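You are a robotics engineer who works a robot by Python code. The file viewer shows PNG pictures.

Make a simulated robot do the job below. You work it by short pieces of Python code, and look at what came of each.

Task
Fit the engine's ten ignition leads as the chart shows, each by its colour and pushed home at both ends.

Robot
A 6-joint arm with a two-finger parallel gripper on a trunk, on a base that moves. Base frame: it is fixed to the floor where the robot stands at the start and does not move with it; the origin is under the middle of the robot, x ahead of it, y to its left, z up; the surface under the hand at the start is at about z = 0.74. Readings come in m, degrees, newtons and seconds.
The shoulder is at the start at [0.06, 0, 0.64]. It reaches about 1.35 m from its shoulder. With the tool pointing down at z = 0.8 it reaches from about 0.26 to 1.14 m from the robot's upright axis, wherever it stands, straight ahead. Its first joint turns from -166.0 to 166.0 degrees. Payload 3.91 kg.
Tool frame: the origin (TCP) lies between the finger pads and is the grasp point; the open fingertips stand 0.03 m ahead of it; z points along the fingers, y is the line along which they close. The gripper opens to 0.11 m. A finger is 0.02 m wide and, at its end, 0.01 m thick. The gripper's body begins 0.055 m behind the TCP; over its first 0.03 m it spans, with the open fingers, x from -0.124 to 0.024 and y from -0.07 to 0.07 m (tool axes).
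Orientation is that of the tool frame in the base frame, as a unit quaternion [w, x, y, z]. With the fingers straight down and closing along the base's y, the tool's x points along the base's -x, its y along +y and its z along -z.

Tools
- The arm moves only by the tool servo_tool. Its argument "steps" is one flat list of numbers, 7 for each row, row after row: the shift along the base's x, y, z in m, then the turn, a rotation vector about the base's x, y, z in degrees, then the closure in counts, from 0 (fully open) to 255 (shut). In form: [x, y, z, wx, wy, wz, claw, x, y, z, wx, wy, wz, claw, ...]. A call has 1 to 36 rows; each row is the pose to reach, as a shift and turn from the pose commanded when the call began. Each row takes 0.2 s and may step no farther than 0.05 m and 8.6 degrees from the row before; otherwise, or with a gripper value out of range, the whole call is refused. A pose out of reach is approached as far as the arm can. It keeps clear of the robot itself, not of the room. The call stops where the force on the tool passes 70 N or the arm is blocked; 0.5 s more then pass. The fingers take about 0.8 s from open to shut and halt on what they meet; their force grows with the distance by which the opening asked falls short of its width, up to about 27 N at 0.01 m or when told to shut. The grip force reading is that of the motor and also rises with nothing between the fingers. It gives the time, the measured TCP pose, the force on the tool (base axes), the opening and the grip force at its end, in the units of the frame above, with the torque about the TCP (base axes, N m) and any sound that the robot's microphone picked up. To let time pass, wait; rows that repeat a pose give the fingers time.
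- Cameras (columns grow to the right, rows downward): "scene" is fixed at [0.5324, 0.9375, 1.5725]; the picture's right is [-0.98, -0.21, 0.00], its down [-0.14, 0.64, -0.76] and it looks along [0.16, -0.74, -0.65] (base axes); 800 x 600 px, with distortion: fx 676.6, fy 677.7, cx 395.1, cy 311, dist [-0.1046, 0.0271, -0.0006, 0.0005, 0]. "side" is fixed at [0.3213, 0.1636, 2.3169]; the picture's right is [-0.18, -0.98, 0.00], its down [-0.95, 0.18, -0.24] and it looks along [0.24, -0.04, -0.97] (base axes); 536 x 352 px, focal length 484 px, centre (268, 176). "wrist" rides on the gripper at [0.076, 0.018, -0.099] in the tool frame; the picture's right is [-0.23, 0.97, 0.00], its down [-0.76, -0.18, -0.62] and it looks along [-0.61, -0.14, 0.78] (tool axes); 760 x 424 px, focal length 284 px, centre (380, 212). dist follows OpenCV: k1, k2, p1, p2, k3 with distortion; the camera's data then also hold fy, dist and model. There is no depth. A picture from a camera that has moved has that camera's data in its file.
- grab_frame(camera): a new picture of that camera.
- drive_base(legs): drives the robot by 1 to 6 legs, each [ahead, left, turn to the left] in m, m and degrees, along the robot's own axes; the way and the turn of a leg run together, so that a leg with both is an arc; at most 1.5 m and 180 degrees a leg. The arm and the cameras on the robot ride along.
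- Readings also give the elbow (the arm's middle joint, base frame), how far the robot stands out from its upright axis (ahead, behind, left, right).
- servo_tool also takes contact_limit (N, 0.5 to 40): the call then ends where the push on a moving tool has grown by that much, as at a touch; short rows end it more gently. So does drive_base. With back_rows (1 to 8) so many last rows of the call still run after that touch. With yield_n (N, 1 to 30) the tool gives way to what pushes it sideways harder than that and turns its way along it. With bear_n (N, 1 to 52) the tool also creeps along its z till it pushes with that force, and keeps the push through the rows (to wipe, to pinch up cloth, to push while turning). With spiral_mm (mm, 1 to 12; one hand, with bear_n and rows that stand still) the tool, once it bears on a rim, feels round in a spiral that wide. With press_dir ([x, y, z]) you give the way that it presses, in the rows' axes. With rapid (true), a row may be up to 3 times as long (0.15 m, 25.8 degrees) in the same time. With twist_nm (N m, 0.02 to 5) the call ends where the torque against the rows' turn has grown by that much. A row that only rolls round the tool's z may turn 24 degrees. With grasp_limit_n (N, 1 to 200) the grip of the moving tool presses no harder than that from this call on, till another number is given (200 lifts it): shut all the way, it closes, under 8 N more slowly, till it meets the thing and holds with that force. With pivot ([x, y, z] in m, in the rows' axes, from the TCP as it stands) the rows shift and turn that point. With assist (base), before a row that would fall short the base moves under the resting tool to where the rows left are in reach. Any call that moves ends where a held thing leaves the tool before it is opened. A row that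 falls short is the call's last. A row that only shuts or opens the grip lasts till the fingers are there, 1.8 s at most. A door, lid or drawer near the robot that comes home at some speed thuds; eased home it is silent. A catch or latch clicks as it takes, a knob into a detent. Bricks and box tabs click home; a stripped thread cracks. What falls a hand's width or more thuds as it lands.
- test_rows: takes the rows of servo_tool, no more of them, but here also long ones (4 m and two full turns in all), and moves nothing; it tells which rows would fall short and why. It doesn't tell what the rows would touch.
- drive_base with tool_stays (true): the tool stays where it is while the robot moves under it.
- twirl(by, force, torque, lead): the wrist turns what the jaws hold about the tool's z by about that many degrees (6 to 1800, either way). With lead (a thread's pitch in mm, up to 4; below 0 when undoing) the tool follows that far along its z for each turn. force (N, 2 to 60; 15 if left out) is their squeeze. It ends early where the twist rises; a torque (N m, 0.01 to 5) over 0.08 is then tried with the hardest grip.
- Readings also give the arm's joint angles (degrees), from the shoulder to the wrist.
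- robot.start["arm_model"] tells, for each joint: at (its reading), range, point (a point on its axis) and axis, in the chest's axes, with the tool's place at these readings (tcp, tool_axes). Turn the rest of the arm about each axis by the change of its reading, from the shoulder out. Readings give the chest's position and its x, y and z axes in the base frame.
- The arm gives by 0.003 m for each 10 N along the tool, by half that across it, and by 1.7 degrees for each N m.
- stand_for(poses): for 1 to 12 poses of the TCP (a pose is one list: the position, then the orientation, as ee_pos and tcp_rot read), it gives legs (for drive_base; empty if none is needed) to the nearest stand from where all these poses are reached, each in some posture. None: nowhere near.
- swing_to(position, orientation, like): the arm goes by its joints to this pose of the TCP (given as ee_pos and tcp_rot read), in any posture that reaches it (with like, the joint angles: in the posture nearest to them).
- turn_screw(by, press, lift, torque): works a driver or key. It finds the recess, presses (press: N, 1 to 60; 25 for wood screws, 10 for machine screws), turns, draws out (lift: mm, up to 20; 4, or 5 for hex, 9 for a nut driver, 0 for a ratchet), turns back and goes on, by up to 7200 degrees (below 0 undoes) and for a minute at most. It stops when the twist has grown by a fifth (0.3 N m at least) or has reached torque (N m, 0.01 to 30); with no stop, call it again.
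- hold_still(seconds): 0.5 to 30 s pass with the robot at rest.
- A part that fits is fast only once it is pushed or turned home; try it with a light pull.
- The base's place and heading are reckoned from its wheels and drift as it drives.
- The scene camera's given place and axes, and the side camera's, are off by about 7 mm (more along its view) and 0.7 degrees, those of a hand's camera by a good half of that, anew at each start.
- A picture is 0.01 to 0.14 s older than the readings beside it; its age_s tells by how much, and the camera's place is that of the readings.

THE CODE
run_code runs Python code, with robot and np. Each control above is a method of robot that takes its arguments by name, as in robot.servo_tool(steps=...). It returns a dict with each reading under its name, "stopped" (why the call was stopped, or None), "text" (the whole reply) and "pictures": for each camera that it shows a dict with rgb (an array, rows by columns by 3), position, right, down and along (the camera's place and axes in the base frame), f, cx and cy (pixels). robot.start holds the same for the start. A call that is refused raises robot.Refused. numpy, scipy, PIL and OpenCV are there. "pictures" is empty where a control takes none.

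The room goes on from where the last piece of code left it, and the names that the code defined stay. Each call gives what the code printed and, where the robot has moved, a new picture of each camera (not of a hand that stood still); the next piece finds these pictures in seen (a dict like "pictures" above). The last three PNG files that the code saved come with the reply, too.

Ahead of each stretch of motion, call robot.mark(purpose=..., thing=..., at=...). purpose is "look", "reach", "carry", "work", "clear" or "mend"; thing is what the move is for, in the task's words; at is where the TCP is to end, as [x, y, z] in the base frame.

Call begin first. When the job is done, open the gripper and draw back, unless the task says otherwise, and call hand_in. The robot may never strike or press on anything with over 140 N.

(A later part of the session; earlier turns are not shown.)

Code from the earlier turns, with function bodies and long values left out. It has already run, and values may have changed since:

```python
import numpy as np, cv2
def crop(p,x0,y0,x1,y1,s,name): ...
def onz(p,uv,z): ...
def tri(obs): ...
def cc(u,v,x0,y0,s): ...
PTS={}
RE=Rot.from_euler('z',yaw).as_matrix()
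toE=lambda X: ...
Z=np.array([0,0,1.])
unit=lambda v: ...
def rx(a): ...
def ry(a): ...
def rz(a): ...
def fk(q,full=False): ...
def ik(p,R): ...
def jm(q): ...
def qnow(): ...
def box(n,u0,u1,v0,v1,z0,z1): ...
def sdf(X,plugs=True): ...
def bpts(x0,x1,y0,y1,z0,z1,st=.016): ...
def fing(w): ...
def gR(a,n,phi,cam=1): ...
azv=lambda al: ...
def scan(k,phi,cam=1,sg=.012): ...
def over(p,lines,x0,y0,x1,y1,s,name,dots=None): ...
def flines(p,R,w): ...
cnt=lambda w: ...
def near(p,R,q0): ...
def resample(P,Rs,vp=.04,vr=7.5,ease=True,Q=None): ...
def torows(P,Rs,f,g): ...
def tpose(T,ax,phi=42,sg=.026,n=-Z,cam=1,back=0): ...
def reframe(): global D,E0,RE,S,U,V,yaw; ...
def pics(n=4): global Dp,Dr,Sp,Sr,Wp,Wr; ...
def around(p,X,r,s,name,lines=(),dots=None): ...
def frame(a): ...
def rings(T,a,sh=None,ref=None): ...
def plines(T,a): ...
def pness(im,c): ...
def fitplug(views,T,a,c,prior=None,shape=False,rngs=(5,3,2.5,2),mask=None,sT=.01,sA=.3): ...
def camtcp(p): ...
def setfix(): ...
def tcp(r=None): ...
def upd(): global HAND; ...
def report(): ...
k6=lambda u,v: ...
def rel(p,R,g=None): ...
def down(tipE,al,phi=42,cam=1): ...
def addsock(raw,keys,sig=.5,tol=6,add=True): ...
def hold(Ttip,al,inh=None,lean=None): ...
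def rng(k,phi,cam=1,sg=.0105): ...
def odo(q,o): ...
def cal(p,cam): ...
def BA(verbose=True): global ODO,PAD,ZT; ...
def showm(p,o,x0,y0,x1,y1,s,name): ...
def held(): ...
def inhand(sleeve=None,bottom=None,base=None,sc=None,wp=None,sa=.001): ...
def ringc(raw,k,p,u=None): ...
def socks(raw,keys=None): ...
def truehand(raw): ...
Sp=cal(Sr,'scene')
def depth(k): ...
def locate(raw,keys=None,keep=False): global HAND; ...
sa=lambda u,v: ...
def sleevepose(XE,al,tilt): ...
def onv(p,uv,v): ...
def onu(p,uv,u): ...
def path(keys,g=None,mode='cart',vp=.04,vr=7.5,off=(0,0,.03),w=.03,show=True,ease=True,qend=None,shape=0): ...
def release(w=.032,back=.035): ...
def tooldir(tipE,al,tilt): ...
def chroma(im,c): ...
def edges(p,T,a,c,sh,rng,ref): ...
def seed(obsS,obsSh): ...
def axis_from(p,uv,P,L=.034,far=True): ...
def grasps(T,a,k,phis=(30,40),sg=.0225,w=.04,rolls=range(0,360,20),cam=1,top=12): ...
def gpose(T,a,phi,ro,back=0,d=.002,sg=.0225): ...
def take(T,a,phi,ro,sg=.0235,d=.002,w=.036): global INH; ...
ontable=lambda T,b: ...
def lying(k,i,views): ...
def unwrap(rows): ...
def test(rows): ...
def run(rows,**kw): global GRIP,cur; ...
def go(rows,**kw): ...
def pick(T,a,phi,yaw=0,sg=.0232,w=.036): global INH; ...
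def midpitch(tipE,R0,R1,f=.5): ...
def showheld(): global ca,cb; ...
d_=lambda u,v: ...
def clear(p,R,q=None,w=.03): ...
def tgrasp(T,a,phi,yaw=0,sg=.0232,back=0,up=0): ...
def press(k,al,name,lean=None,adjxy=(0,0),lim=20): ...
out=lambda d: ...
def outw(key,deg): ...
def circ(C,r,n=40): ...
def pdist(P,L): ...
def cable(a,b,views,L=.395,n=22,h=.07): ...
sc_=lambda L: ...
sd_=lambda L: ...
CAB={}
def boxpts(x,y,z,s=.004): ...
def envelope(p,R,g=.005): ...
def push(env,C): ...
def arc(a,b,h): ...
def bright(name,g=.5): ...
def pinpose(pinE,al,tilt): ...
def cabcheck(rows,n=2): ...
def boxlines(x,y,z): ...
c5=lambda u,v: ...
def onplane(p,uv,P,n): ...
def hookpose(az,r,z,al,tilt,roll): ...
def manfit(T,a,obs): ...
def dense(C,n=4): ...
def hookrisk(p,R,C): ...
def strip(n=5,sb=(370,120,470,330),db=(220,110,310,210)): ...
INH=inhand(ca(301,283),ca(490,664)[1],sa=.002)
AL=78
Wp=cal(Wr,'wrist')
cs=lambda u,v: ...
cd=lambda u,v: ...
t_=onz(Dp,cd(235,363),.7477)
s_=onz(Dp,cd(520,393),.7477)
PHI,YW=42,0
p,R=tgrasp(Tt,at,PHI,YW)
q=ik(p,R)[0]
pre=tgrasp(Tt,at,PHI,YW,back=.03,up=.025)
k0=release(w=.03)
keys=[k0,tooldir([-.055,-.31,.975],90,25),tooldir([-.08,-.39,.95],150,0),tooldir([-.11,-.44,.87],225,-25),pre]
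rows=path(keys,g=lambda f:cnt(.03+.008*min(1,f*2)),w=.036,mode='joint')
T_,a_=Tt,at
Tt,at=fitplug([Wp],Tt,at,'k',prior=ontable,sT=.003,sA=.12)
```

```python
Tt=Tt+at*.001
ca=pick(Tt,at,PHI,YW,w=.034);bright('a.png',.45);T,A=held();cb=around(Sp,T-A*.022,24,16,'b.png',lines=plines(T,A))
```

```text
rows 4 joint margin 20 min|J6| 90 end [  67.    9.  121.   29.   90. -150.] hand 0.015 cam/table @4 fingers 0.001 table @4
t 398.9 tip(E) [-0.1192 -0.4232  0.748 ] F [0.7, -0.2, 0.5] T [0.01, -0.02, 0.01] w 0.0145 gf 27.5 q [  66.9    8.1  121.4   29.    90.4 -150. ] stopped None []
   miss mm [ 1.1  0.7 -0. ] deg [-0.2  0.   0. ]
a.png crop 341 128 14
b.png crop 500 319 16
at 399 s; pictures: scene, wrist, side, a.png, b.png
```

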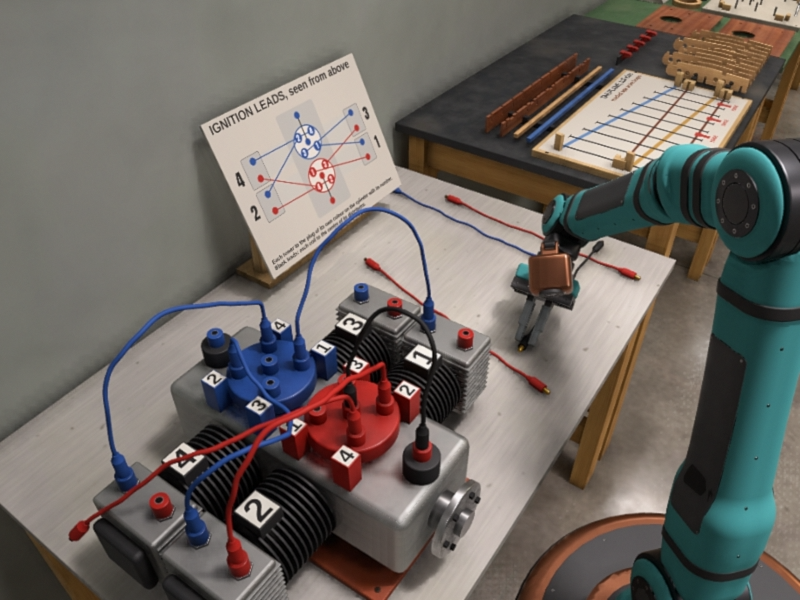

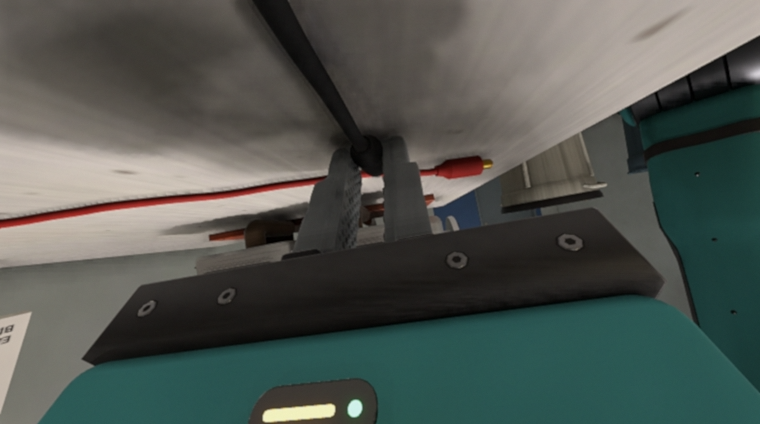

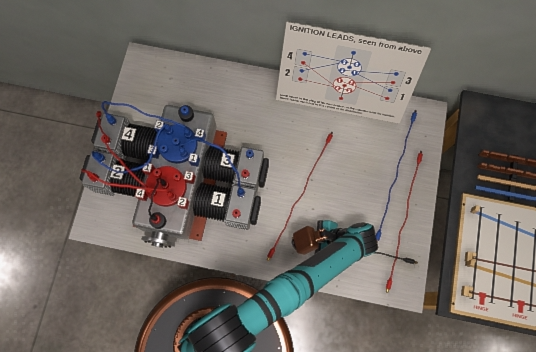

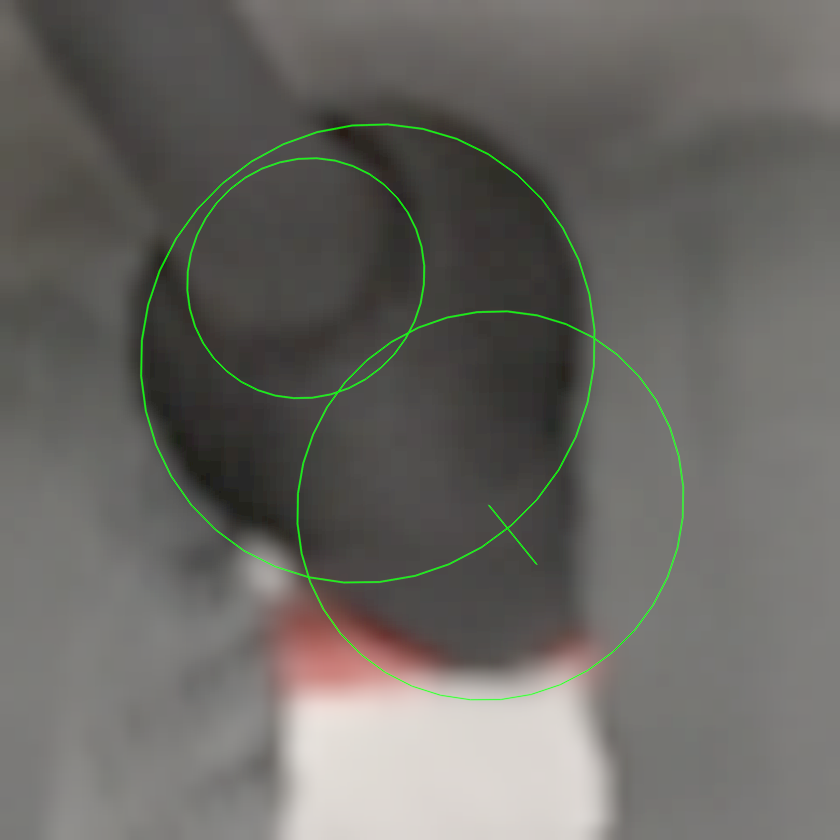

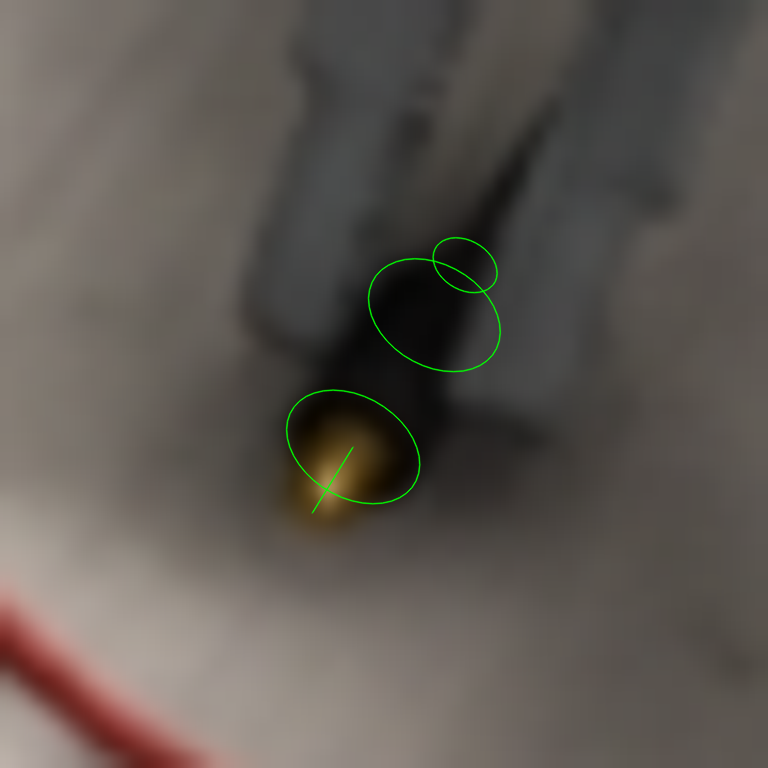

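```python
INH0=INH;INH=inhand(ca(296,250),ca(480,673)[1])
crop(Sp,270,190,470,390,6,'a.png');crop(Dp,160,110,280,220,10,'b.png')
```

```text
inhand d [ 1.  -0.1] tilt 0.3 scene off [0. 0. 0.] res [ 0.2 -0.   0. ] [-0.0145 -0.      0.0481] [-0.665   0.      0.7468]
at 399 s; pictures: a.png, b.png
```

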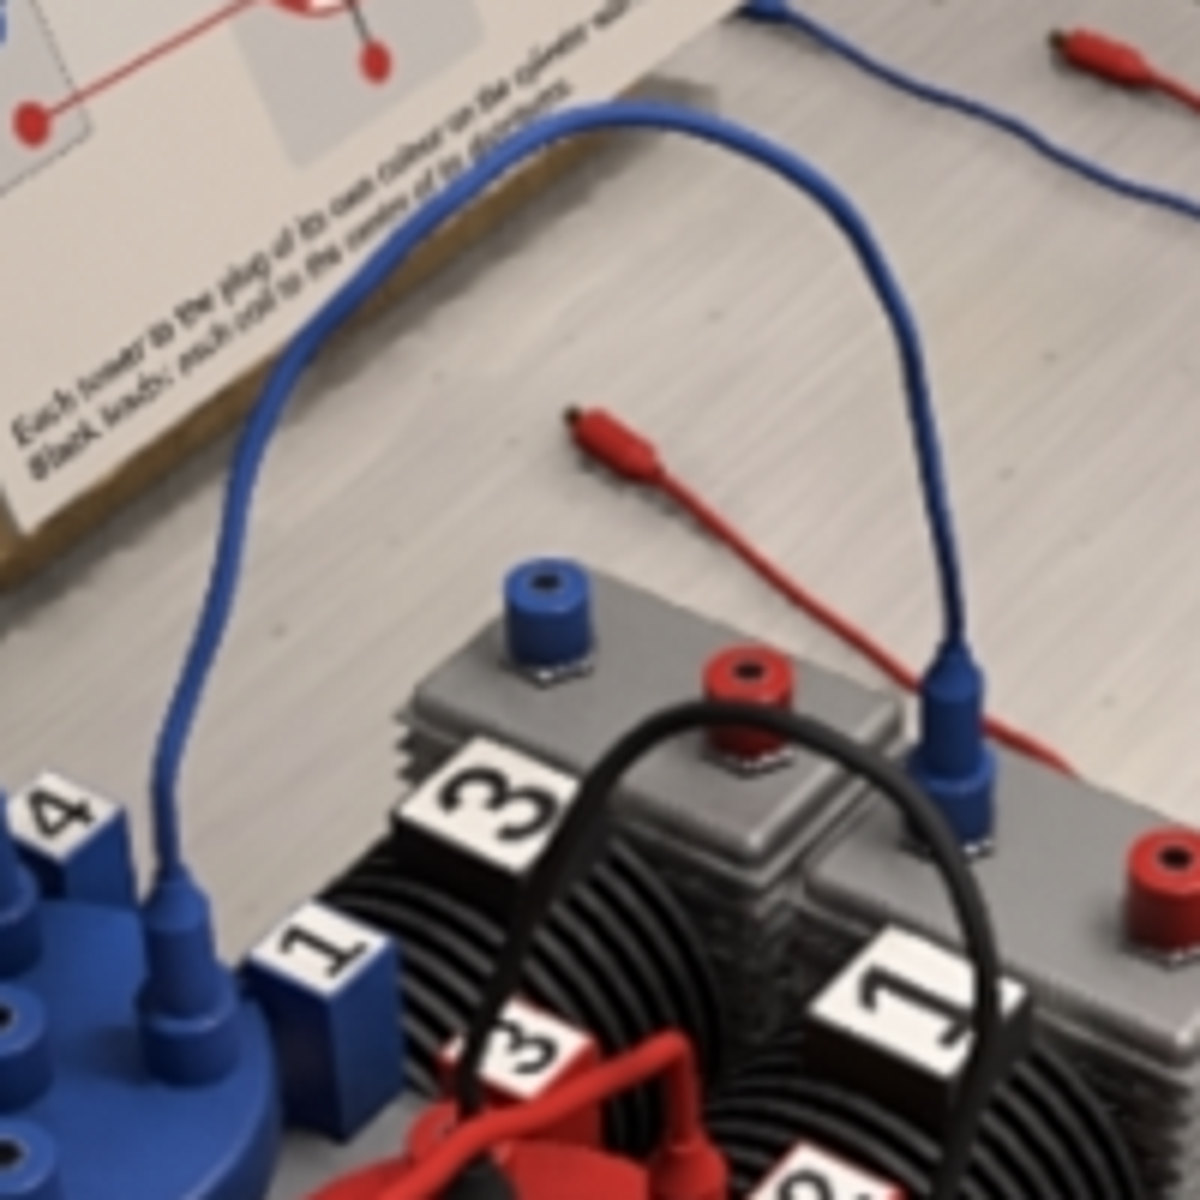

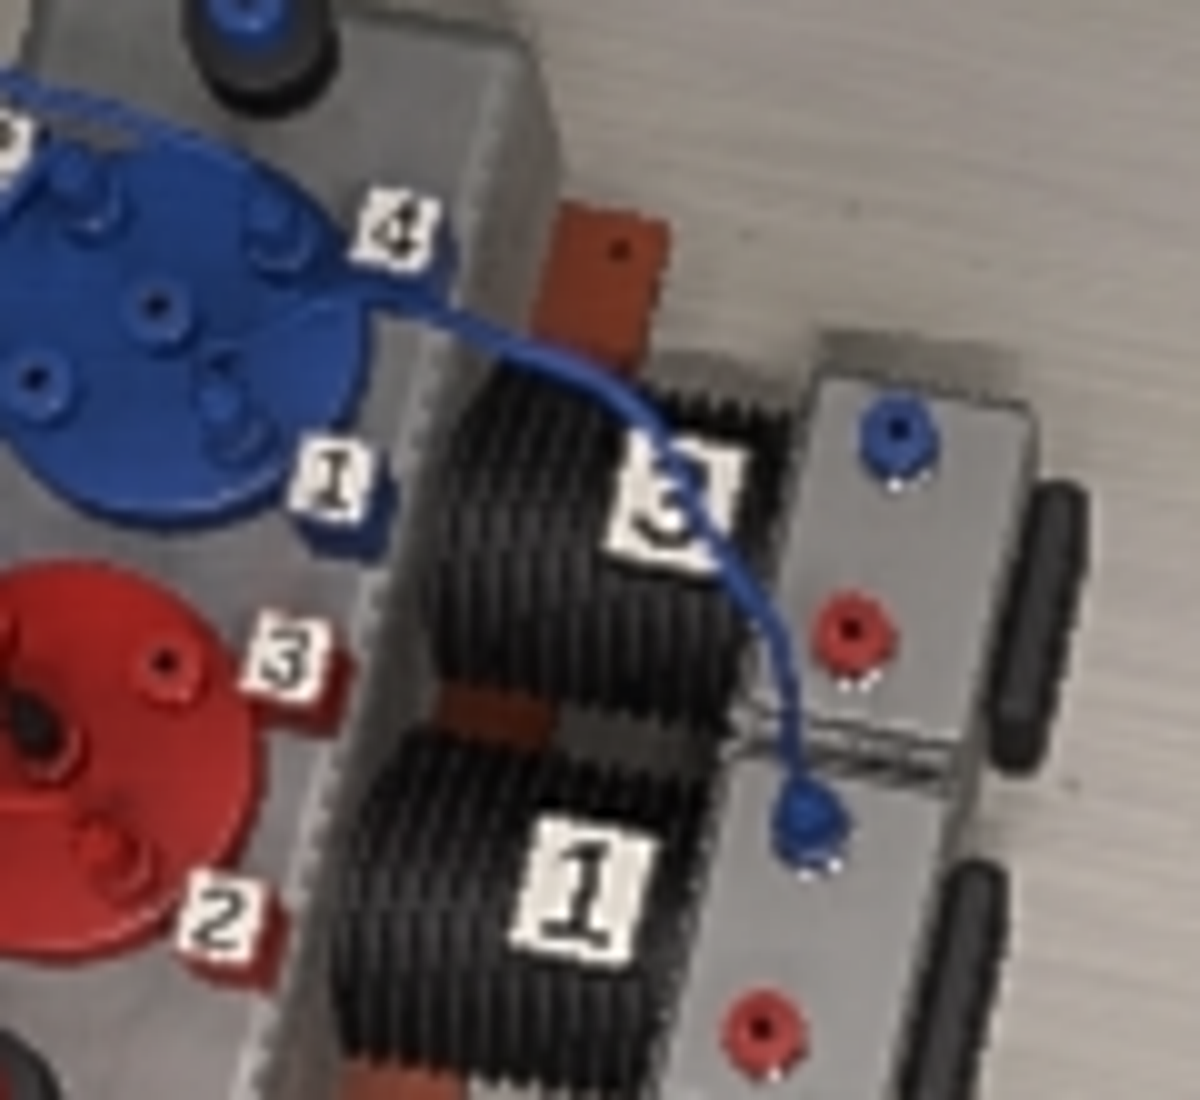

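```python
f1=lambda L:np.array([cc(u,v,270,190,6) for u,v in L]);f2=lambda L:np.array([cc(u,v,160,110,10) for u,v in L])
CAB['B1']=cable('B1','b1',[(Sp,f1([(172,870),(165,780),(210,640),(240,470),(290,365),(400,240),(520,150),(640,112),(750,145),(850,230),(905,340),(930,480),(955,640)])),(Dp,f2([(218,405),(222,370),(265,330),(340,298),(420,305),(510,345),(600,385),(660,440),(710,545),(775,630),(795,740),(805,800)]))])
print(np.round(toE(CAB['B1'])[::2],3).tolist())
```

```text
B1 cost 17 len 0.394
[[0.038, -0.03, 0.978], [0.043, -0.046, 1.011], [0.045, -0.066, 1.044], [0.044, -0.088, 1.074], [0.036, -0.119, 1.094], [0.025, -0.154, 1.103], [0.006, -0.185, 1.097], [-0.013, -0.204, 1.073], [-0.024, -0.217, 1.04], [-0.032, -0.219, 1.004], [-0.038, -0.221, 0.967]]
at 399 s; pictures: none, as the robot has not moved
```

```python
p0,R0=tcp();tipE=toE(p0+R0[:,2]*.03);AL=-68
keys=[tooldir(tipE+[0,-.02,.06],275,-44),tooldir([-.112,-.55,.92],274,-28),tooldir([-.10,-.63,1.05],272,-8),tooldir([-.03,-.52,1.13],270,5),tooldir([.055,-.31,1.15],268,12),tooldir([.064,-.195,1.10],267,15)]
rows=path(keys,shape=5);cabcheck(rows,4)
robot.mark(purpose='carry',thing='black lead to the centre of the blue distributor',at=[float(x) for x in hold(PTS['BC']+Z*.016,AL)[0]])
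go(rows);pics(2);showheld();bright('a.png',.5)
```

```text
rows 27 joint margin 16 min|J6| 91 end [ 17.   1.  84. -15.  97. -83.] hand 0.025 cam/table @1 fingers 0.008 table @1
1 [-0.121 -0.402  0.754] 
5 [-0.119 -0.457  0.841] 
9 [-0.108 -0.562  0.953] 
13 [-0.077 -0.578  1.067] 
17 [-0.009 -0.465  1.116] 
21 [ 0.046 -0.325  1.126] 
25 [ 0.064 -0.205  1.091] 
27 [ 0.064 -0.186  1.079] 
every row is in reach
t 404.7 tip(E) [ 0.0645 -0.1952  1.0998] F [-0.4, -0.2, 0.5] T [0.03, -0.02, -0.01] w 0.0145 gf 26.9 q [ 17.4   0.3  84.3 -14.5  97.5 -83.6] stopped None []
   miss mm [ 0.5 -0.6 -0.2] deg [0.5 0.2 0. ]
a.png crop 341 126 12
b.png crop 324 162 12
at 406 s; pictures: scene, wrist, side, b.png, a.png
```

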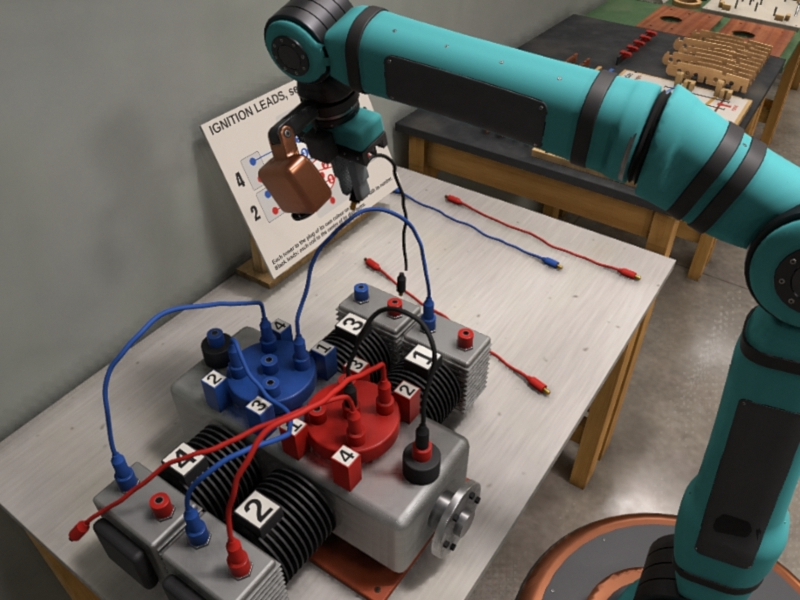

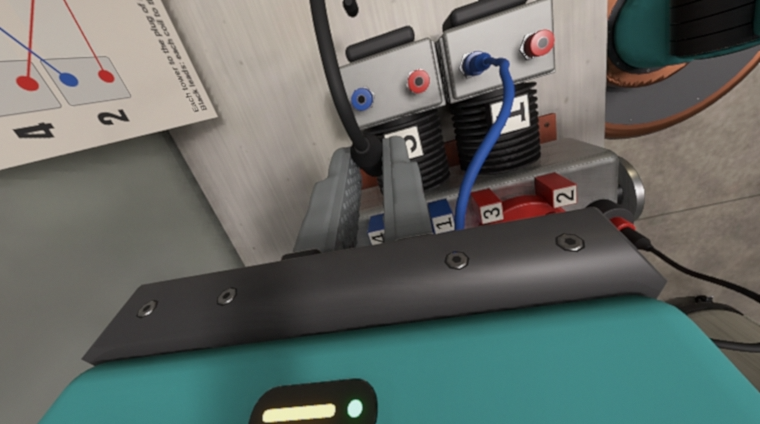

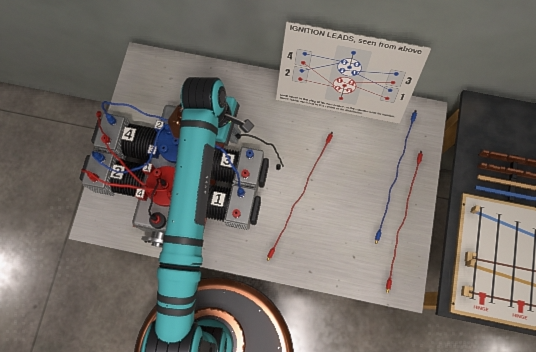

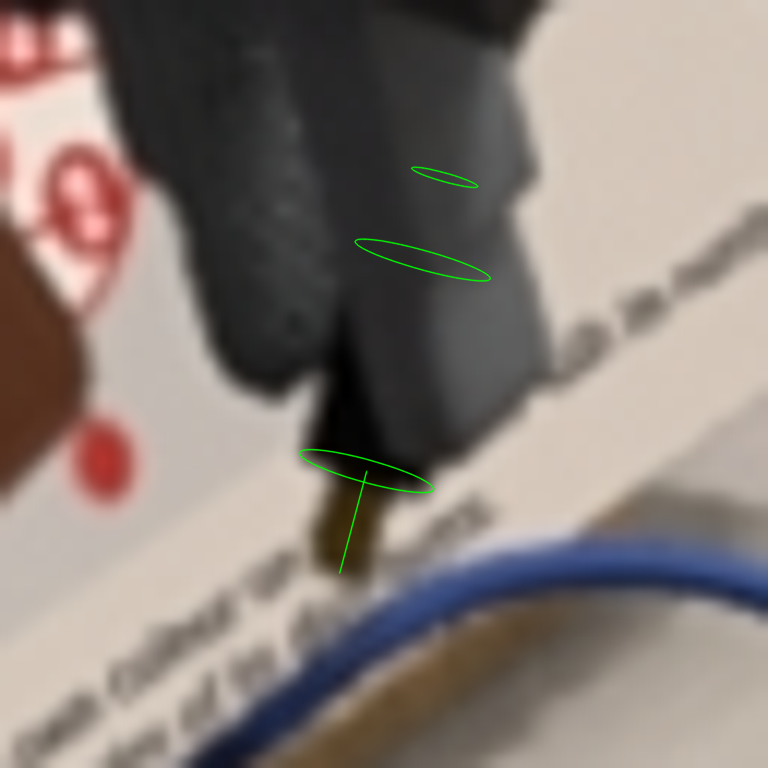

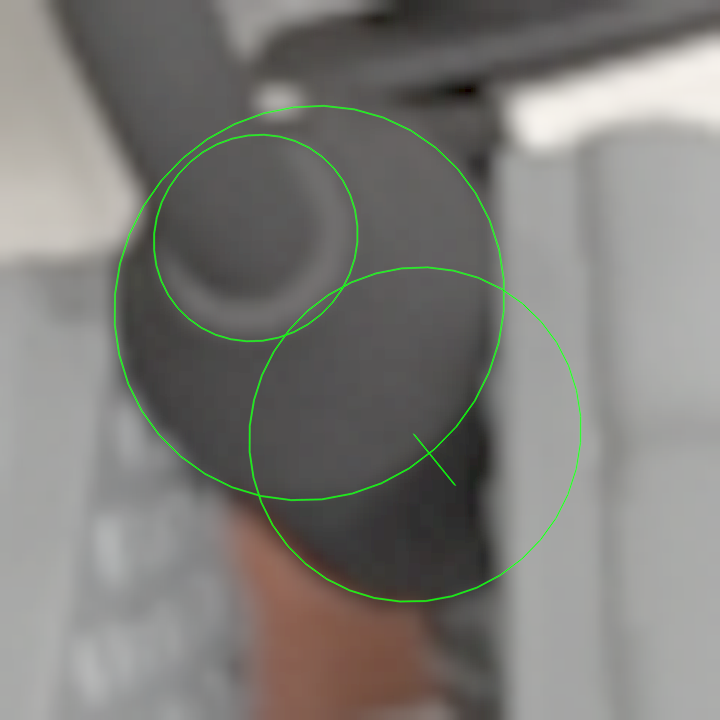

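```python
pics(3);crop(Sp,370,240,440,310,8,'a.png');crop(Dp,255,145,300,190,12,'b.png')
for AL in (-62,-68,-74):
    keys=[pinpose([.076,-.135,1.035],272,14),pinpose([.074,-.06,1.005],283,16),pinpose([.069,-.012,.983],360+AL,28),hold(PTS['BC']+Z*.013,AL),hold(PTS['BC']-Z*.012,AL)]
    rows=path(keys,vp=.02,vr=5,shape=2,w=.015);cabcheck(rows)
```

```text
rows 17 joint margin 18 min|J6| 82 end [-10.   3. 103. -42.  82. -77.] hand 0.025 copper/post @17 fingers 0.004 BC @17
1 [ 0.067 -0.179  1.072] 
3 [ 0.074 -0.151  1.046] 
5 [ 0.077 -0.119  1.027] 
7 [ 0.076 -0.084  1.014] B1:5
9 [ 0.073 -0.051  1.001] 
11 [ 0.071 -0.025  0.991] 
13 [ 0.068 -0.008  0.978] B4:5
15 [ 0.068 -0.     0.958] B4:10 R4:10
17 [0.068 0.    0.932] B2:11 B4:10 R4:25
17 [0.068 0.    0.932] B2:11 B4:10 R4:25
rows 16 joint margin 18 min|J6| 86 end [-10.   4. 101. -41.  86. -72.] hand 0.033 copper/post @16 fingers 0.004 BC @16
1 [ 0.067 -0.179  1.072] 
3 [ 0.074 -0.15   1.045] 
5 [ 0.077 -0.117  1.026] 
7 [ 0.076 -0.081  1.013] B1:5
9 [ 0.073 -0.047  1.   ] B4:4
11 [ 0.07  -0.017  0.986] B4:2
13 [ 0.068 -0.003  0.97 ] B4:15
15 [0.068 0.    0.942] B2:10 B4:15 R4:15
16 [0.068 0.    0.932] B2:14 B4:15 R4:22
rows 16 joint margin 18 min|J6| 89 end [-10.   6.  99. -40.  89. -68.] hand 0.039 copper/post @16 fingers 0.004 BC @16
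1 [ 0.067 -0.179  1.072] 
3 [ 0.074 -0.151  1.046] 
5 [ 0.077 -0.117  1.026] 
7 [ 0.076 -0.081  1.013] B1:5
9 [ 0.073 -0.047  1.   ] B4:5
11 [ 0.07  -0.018  0.986] B4:3
13 [ 0.068 -0.002  0.97 ] B4:19
15 [0.068 0.    0.942] B2:8 B4:21 R4:6
16 [0.068 0.    0.932] B2:14 B4:21 R4:12
at 410 s; pictures: a.png, b.png
```

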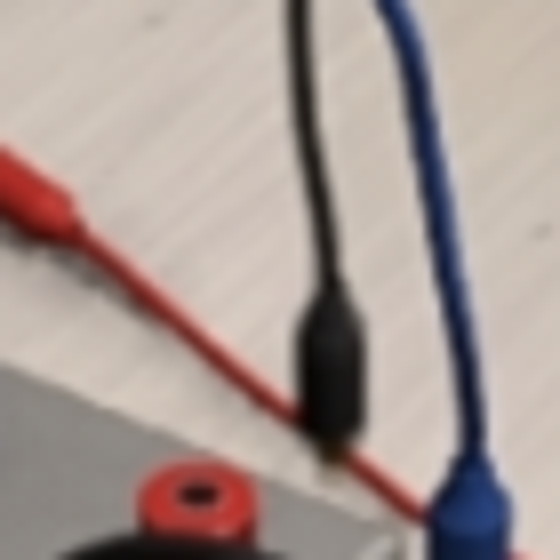

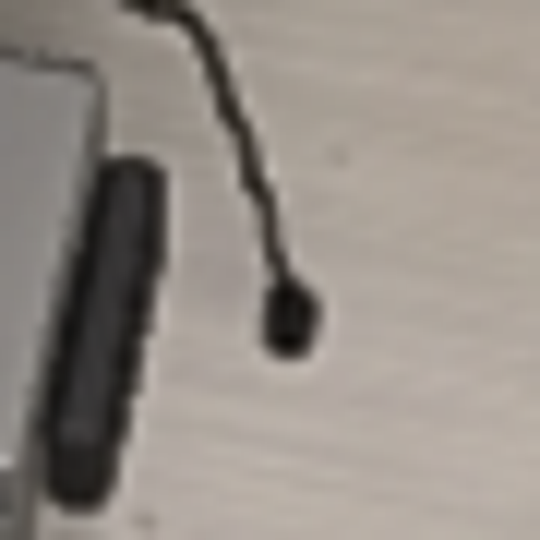

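```python
print(toE(tri([(Sp,cc(330,370,370,240,8)),(Dp,cc(290,318,255,145,12))])[0]))
AL=-68
keys=[pinpose([.075,-.135,1.035],265,14),pinpose([.075,-.06,1.005],278,16),pinpose([.069,-.012,.983],360+AL,28),hold(PTS['BC']+Z*.013,AL)]
rows=path(keys,vp=.02,vr=5,shape=2,w=.015)
go(rows);pics(3);o=locate(Wr);Wp=cal(Wr,'wrist');depth('BC');showheld();bright('a.png',.5);crop(Sp,50,280,400,580,3,'b.png');crop(Dp,150,110,310,240,7,'c.png')
```

```text
[ 0.0565 -0.3195  0.8653]
rows 15 joint margin 18 min|J6| 87 end [-10.   4.  99. -41.  88. -74.] hand 0.051 copper/post @15 fingers 0.012 plugB2 @15
every row is in reach
t 414.6 tip(E) [ 0.0666 -0.0004  0.9802] F [-1.1, -0.3, 0.6] T [0.08, -0.03, -0.01] w 0.0145 gf 27.1 q [-10.    3.   99.2 -41.1  87.3 -74.1] stopped None []
   miss mm [-1.5 -1.1 -0.2] deg [-0.3 -0.1  0.2]
{'Bcoil': [0.1, -3.0], 'R3': [-0.3, -3.6]}
pose fix mm [0.3 2.1 0.2] res px 0.03
depth -13.1 mm, off [-0.9  0.8]
a.png crop 341 126 12
b.png crop 234 308 12
at 415 s; pictures: scene, wrist, side, a.png, b.png, c.png
```

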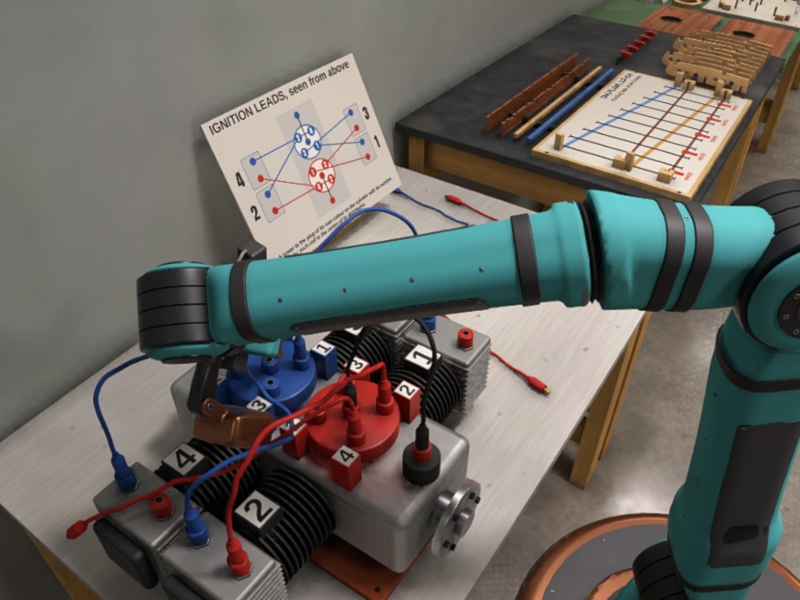

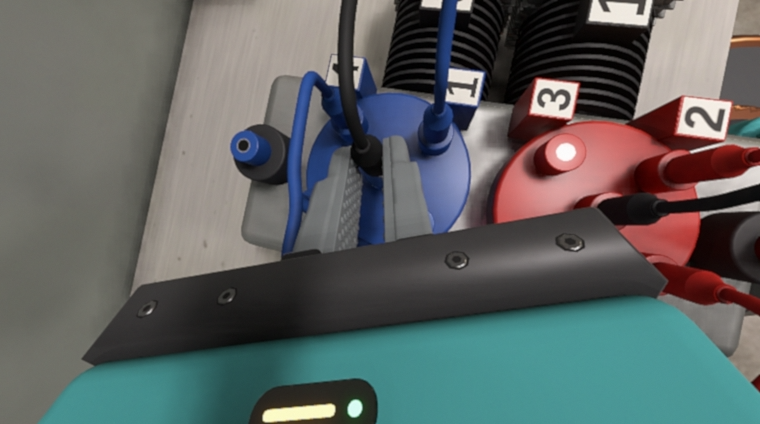

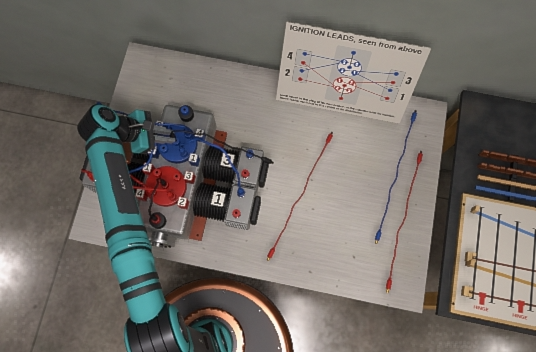

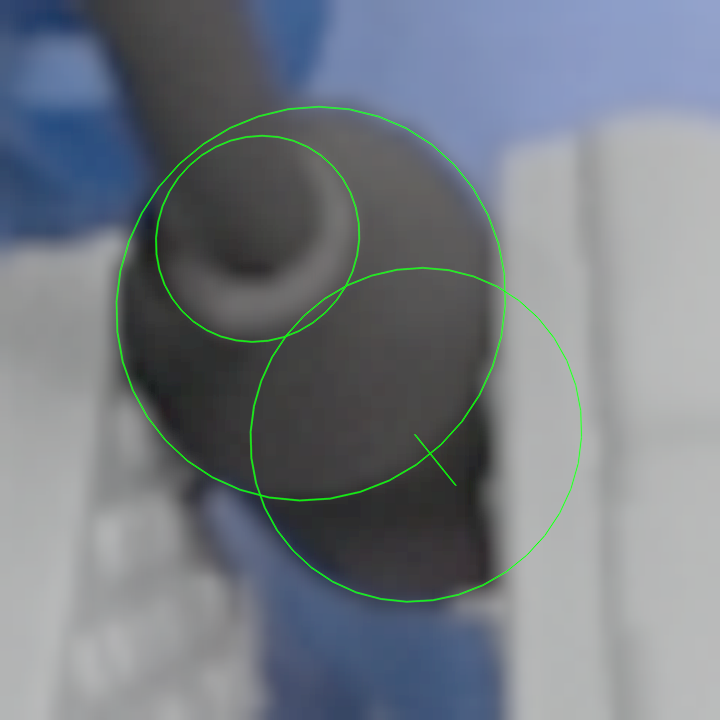

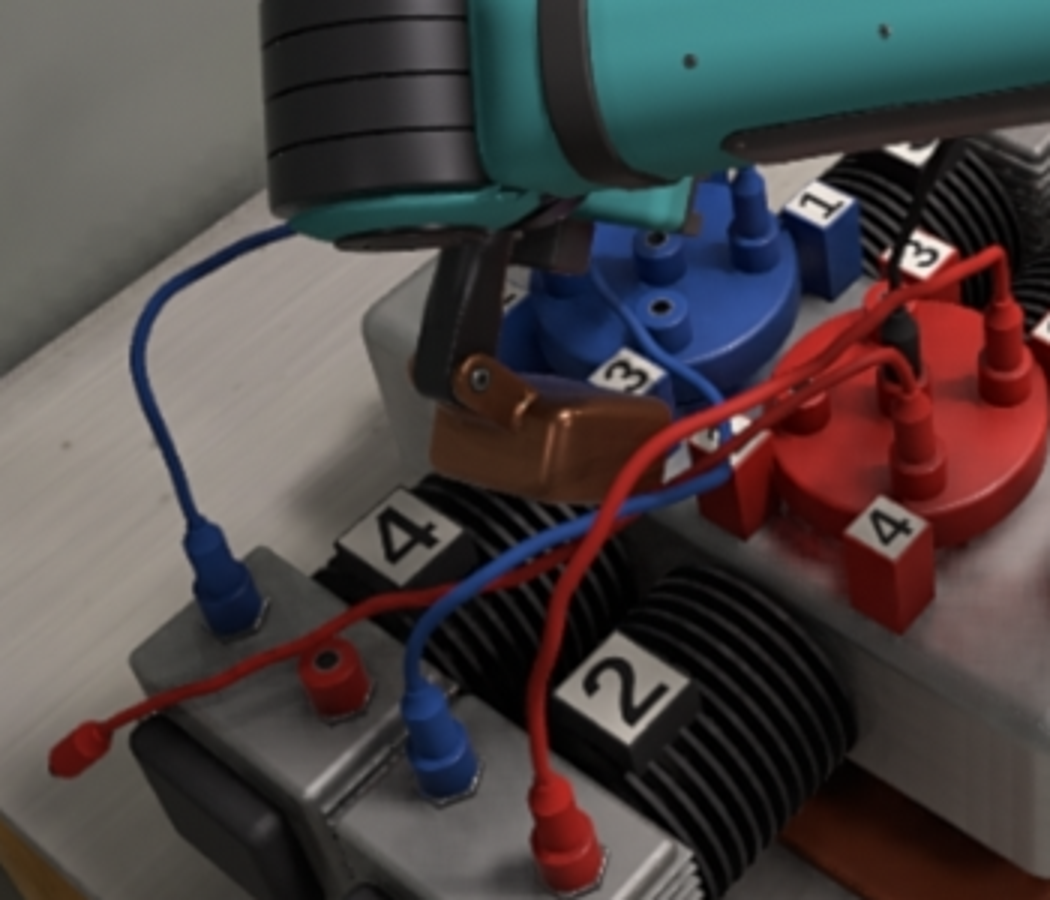

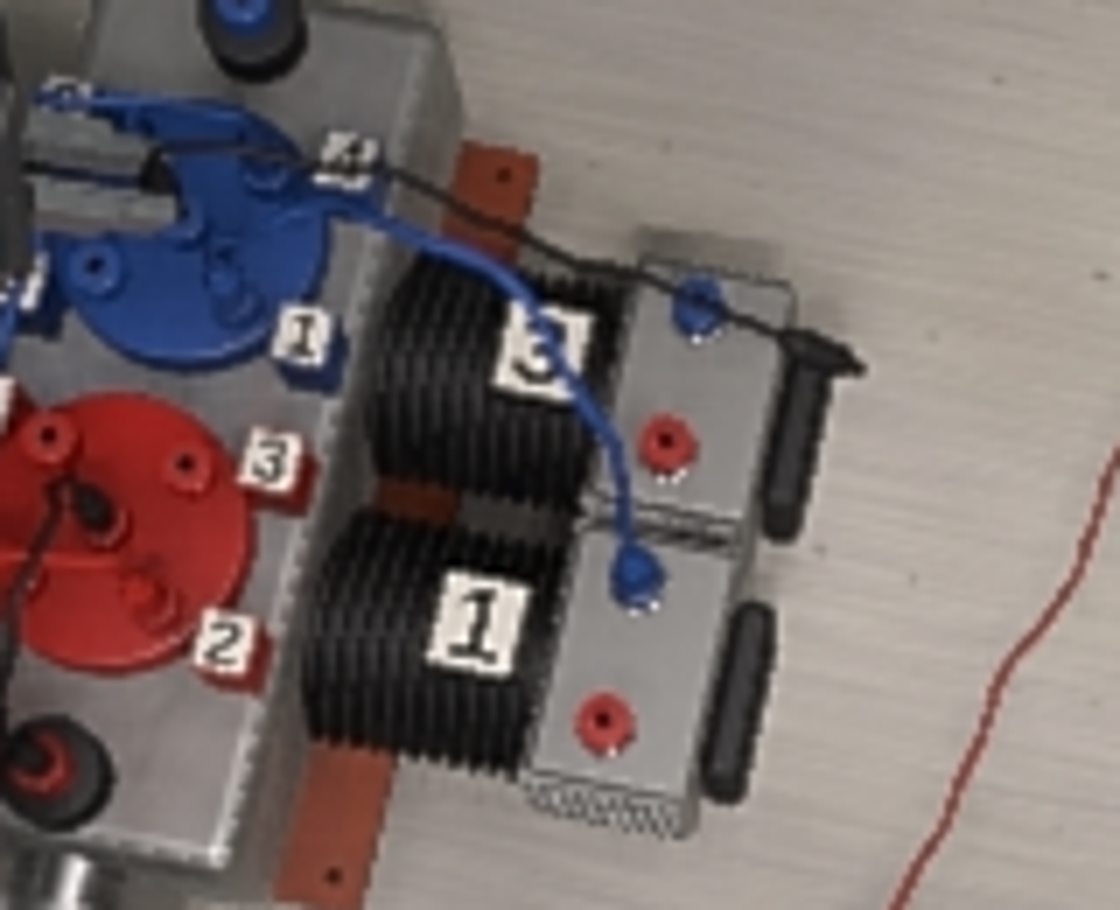

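```python
ok=press('BC',AL,'black lead into the centre of the blue distributor');pics(4);D1=Dp
crop(Sp,50,280,400,580,3,'a.png');crop(Dp,235,140,285,185,20,'b.png');crop(Dp,70,80,220,200,8,'c.png')
```

```text
t 416.8 tip(E) [ 0.0673 -0.0006  0.9546] F [0.4, -2.5, 16.9] T [-0.31, -0.09, 0.04] w 0.0145 gf 27.1 q [-10.    3.7 101.3 -41.7  85.6 -71.8] stopped None ['heard: snap']
   miss mm [-0.7 -1.3  5. ] deg [-0.8 -0.4 -0.4]
depth 12.7 mm, off [-0.6 -2. ]
t 417.5 tip(E) [ 0.0685 -0.0013  0.9546] F [-1.7, -1.4, -4.9] T [0.1, 0.02, -0.01] w 0.0145 gf 27.2 q [ -9.8   3.7 101.1 -41.1  85.7 -72.3] stopped None []
   miss mm [ 0.9 -1.3 -7.7] deg [0.7 0.4 0. ]
depth 12.7 mm, off [ 0.1 -2.7]
HOME
at 418 s; pictures: scene, wrist, side, a.png, b.png, c.png
```

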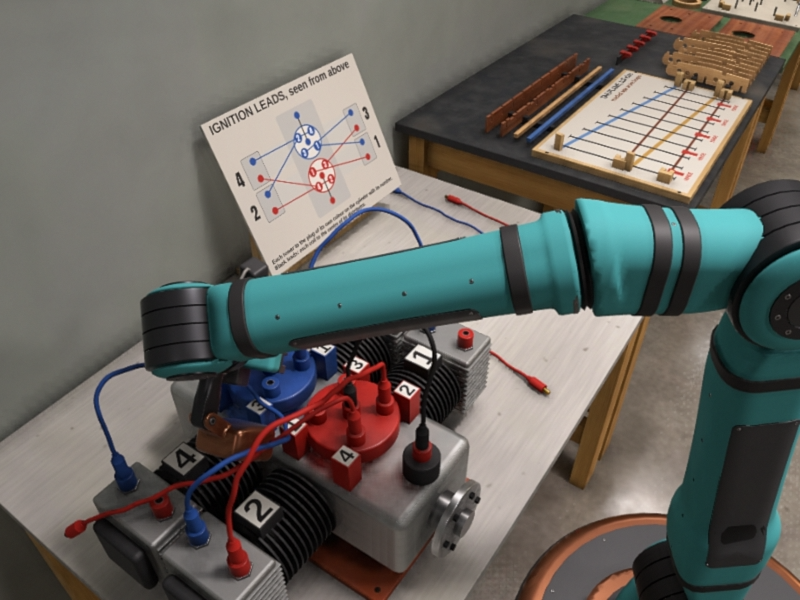

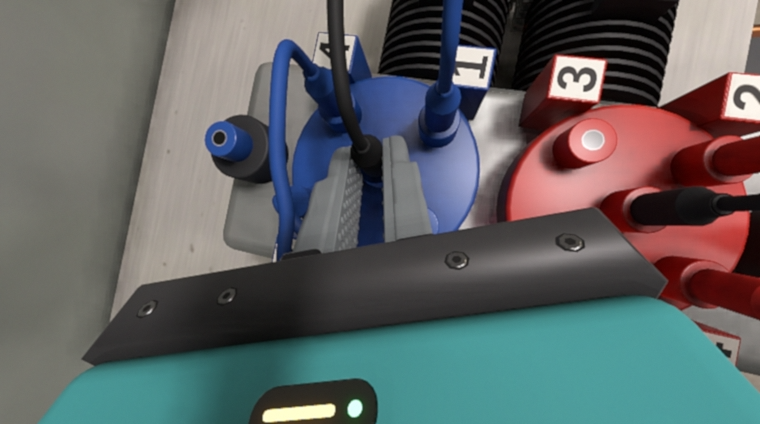

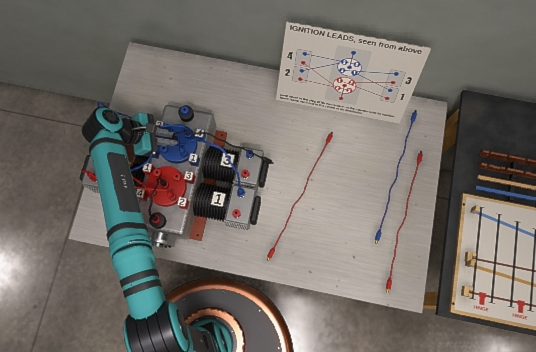

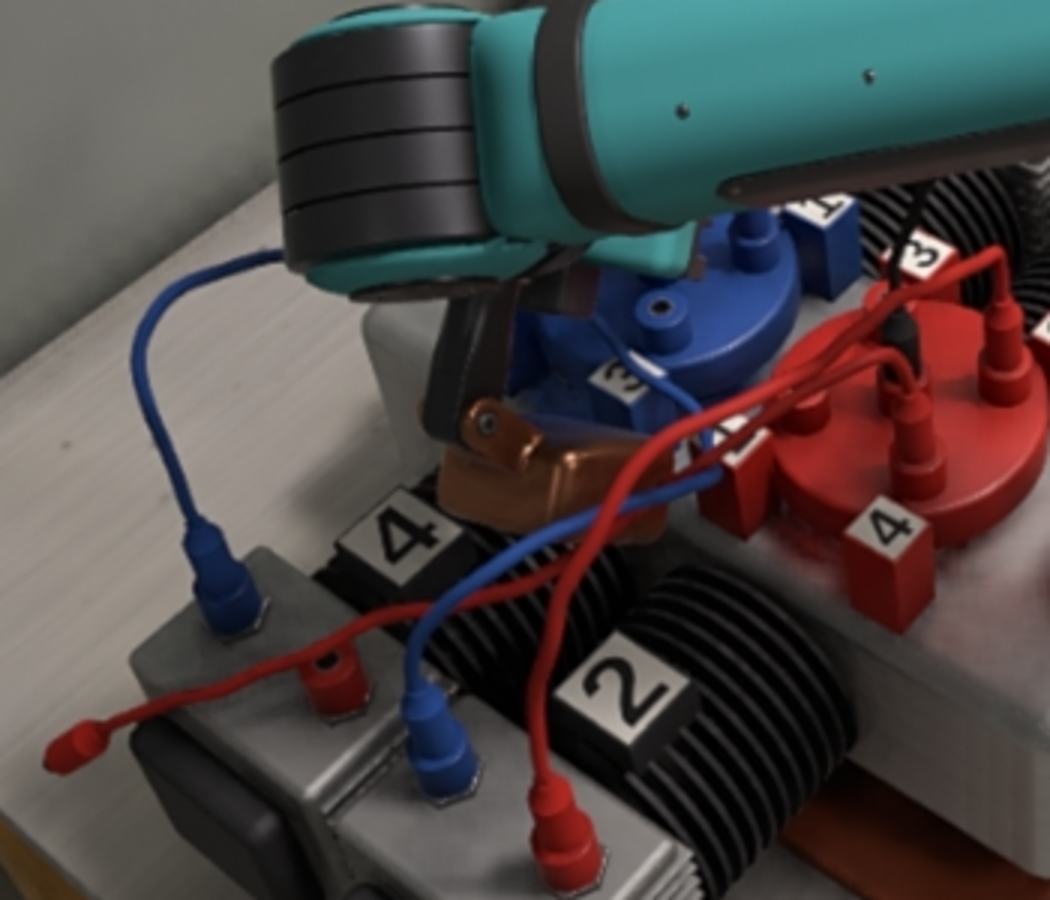

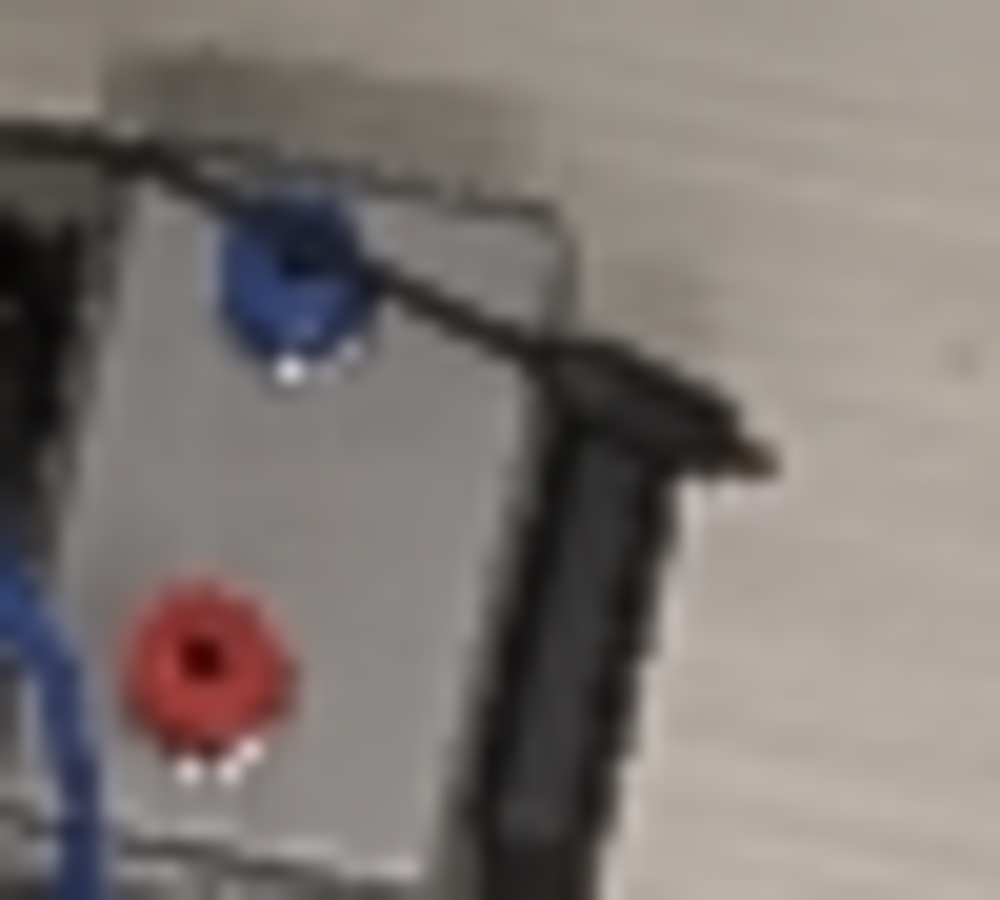

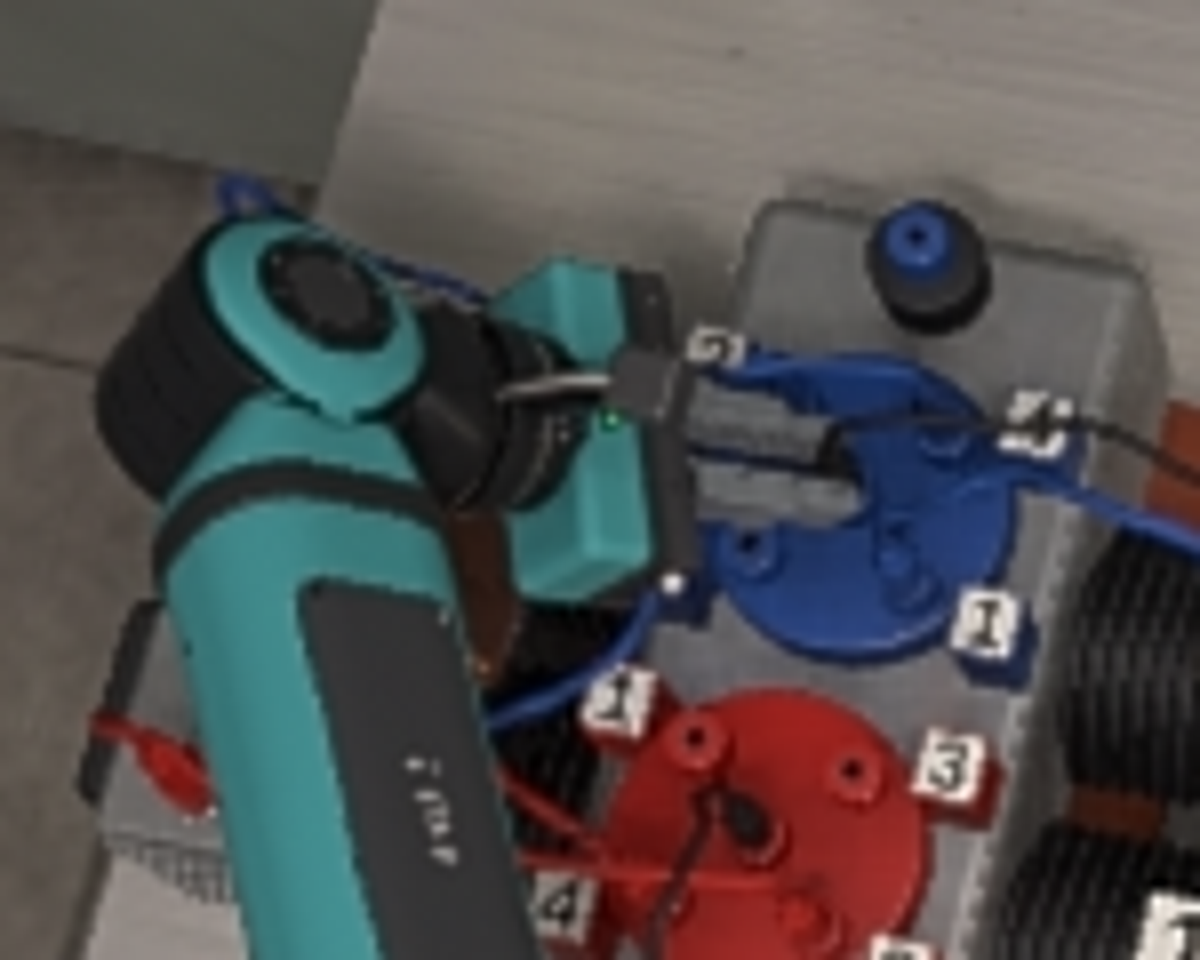

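```python
cd=lambda u,v:cc(u,v,235,140,20)
s_=onz(Dp,cd(540,358),.897);ag=axis_from(Dp,cd(775,470),s_,L=.046);Tg=s_+ag*.046;print(toE(s_),ag@RE);PHI=45
k0=release(w=.026);p,R=tcp();tipE=toE(p+R[:,2]*.03);bk=toE(p)-tipE
keys=[tooldir(tipE+bk*.9+[0,0,.006],292,39),tooldir([.053,.032,1.045],290,22),tooldir([.058,.005,1.125],270,5),tooldir([.08,-.13,1.135],200,0),tooldir([.09,-.265,1.04],120,-3),gpose(Tg,ag,PHI,-Z,.042)]
rows=path(keys,g=lambda f:cnt(.026+.012*np.clip(f*3-.6,0,1)),mode='joint',w=.028);cabcheck(rows,2)
robot.mark(purpose='reach',thing='free plug of the black lead of the blue distributor',at=[float(x) for x in gpose(Tg,ag,PHI,-Z)[0]])
go(rows);pics(4);ca=around(Wp,Tg-ag*.025,45,9,'a.png',lines=plines(Tg,ag));bright('a.png',.5);cs=around(Sp,Tg-ag*.025,22,18,'b.png',lines=plines(Tg,ag))
```

```text
[ 0.0813 -0.2598  0.897 ] [-0.0568 -0.818  -0.5725]
t 418.3 tip(E) [ 0.0668 -0.0004  0.955 ] F [-1.1, 0.5, 0.8] T [0.03, -0.05, 0.07] w 0.0261 gf 0.0 q [ -9.8   3.6 101.1 -40.9  85.5 -72.3] stopped None []
   miss mm [-1.2  1.4  2.5] deg [ 0.1 -0.   0. ]
rows 33 joint margin 14 min|J6| 78 end [ 26.   2. 101. -10.  78.  92.] hand 0.052 copper/post @1 fingers 0.006 plugBC @1
1 [0.063 0.01  0.948] B2:5 B4:10 R4:17
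3 [0.052 0.035 1.006] 
5 [0.052 0.036 1.06 ] 
7 [0.057 0.021 1.104] 
9 [ 0.065 -0.006  1.11 ] 
11 [ 0.074 -0.035  1.113] 
13 [ 0.082 -0.067  1.115] 
15 [ 0.089 -0.099  1.117] 
17 [ 0.094 -0.13   1.117] 
19 [ 0.099 -0.164  1.111] 
21 [ 0.103 -0.2    1.098] 
23 [ 0.105 -0.233  1.079] 
25 [ 0.104 -0.261  1.056] 
27 [ 0.099 -0.277  1.029] 
29 [ 0.091 -0.282  0.993] 
31 [ 0.083 -0.286  0.941] 
33 [ 0.079 -0.288  0.908] 
33 [ 0.079 -0.288  0.908] 
every row is in reach
t 426.0 tip(E) [ 0.0801 -0.2711  0.9239] F [-0.4, 0.8, -0.1] T [0.01, 0.01, -0.02] w 0.0368 gf 0.0 q [ 26.2   1.3 101.2 -10.2  77.7  92.3] stopped None []
   miss mm [-0.5 -0.5  0.7] deg [0.3 0.1 0.1]
a.png crop 328 83 9
b.png crop 361 262 18
at 426 s; pictures: scene, wrist, side, a.png, b.png
```

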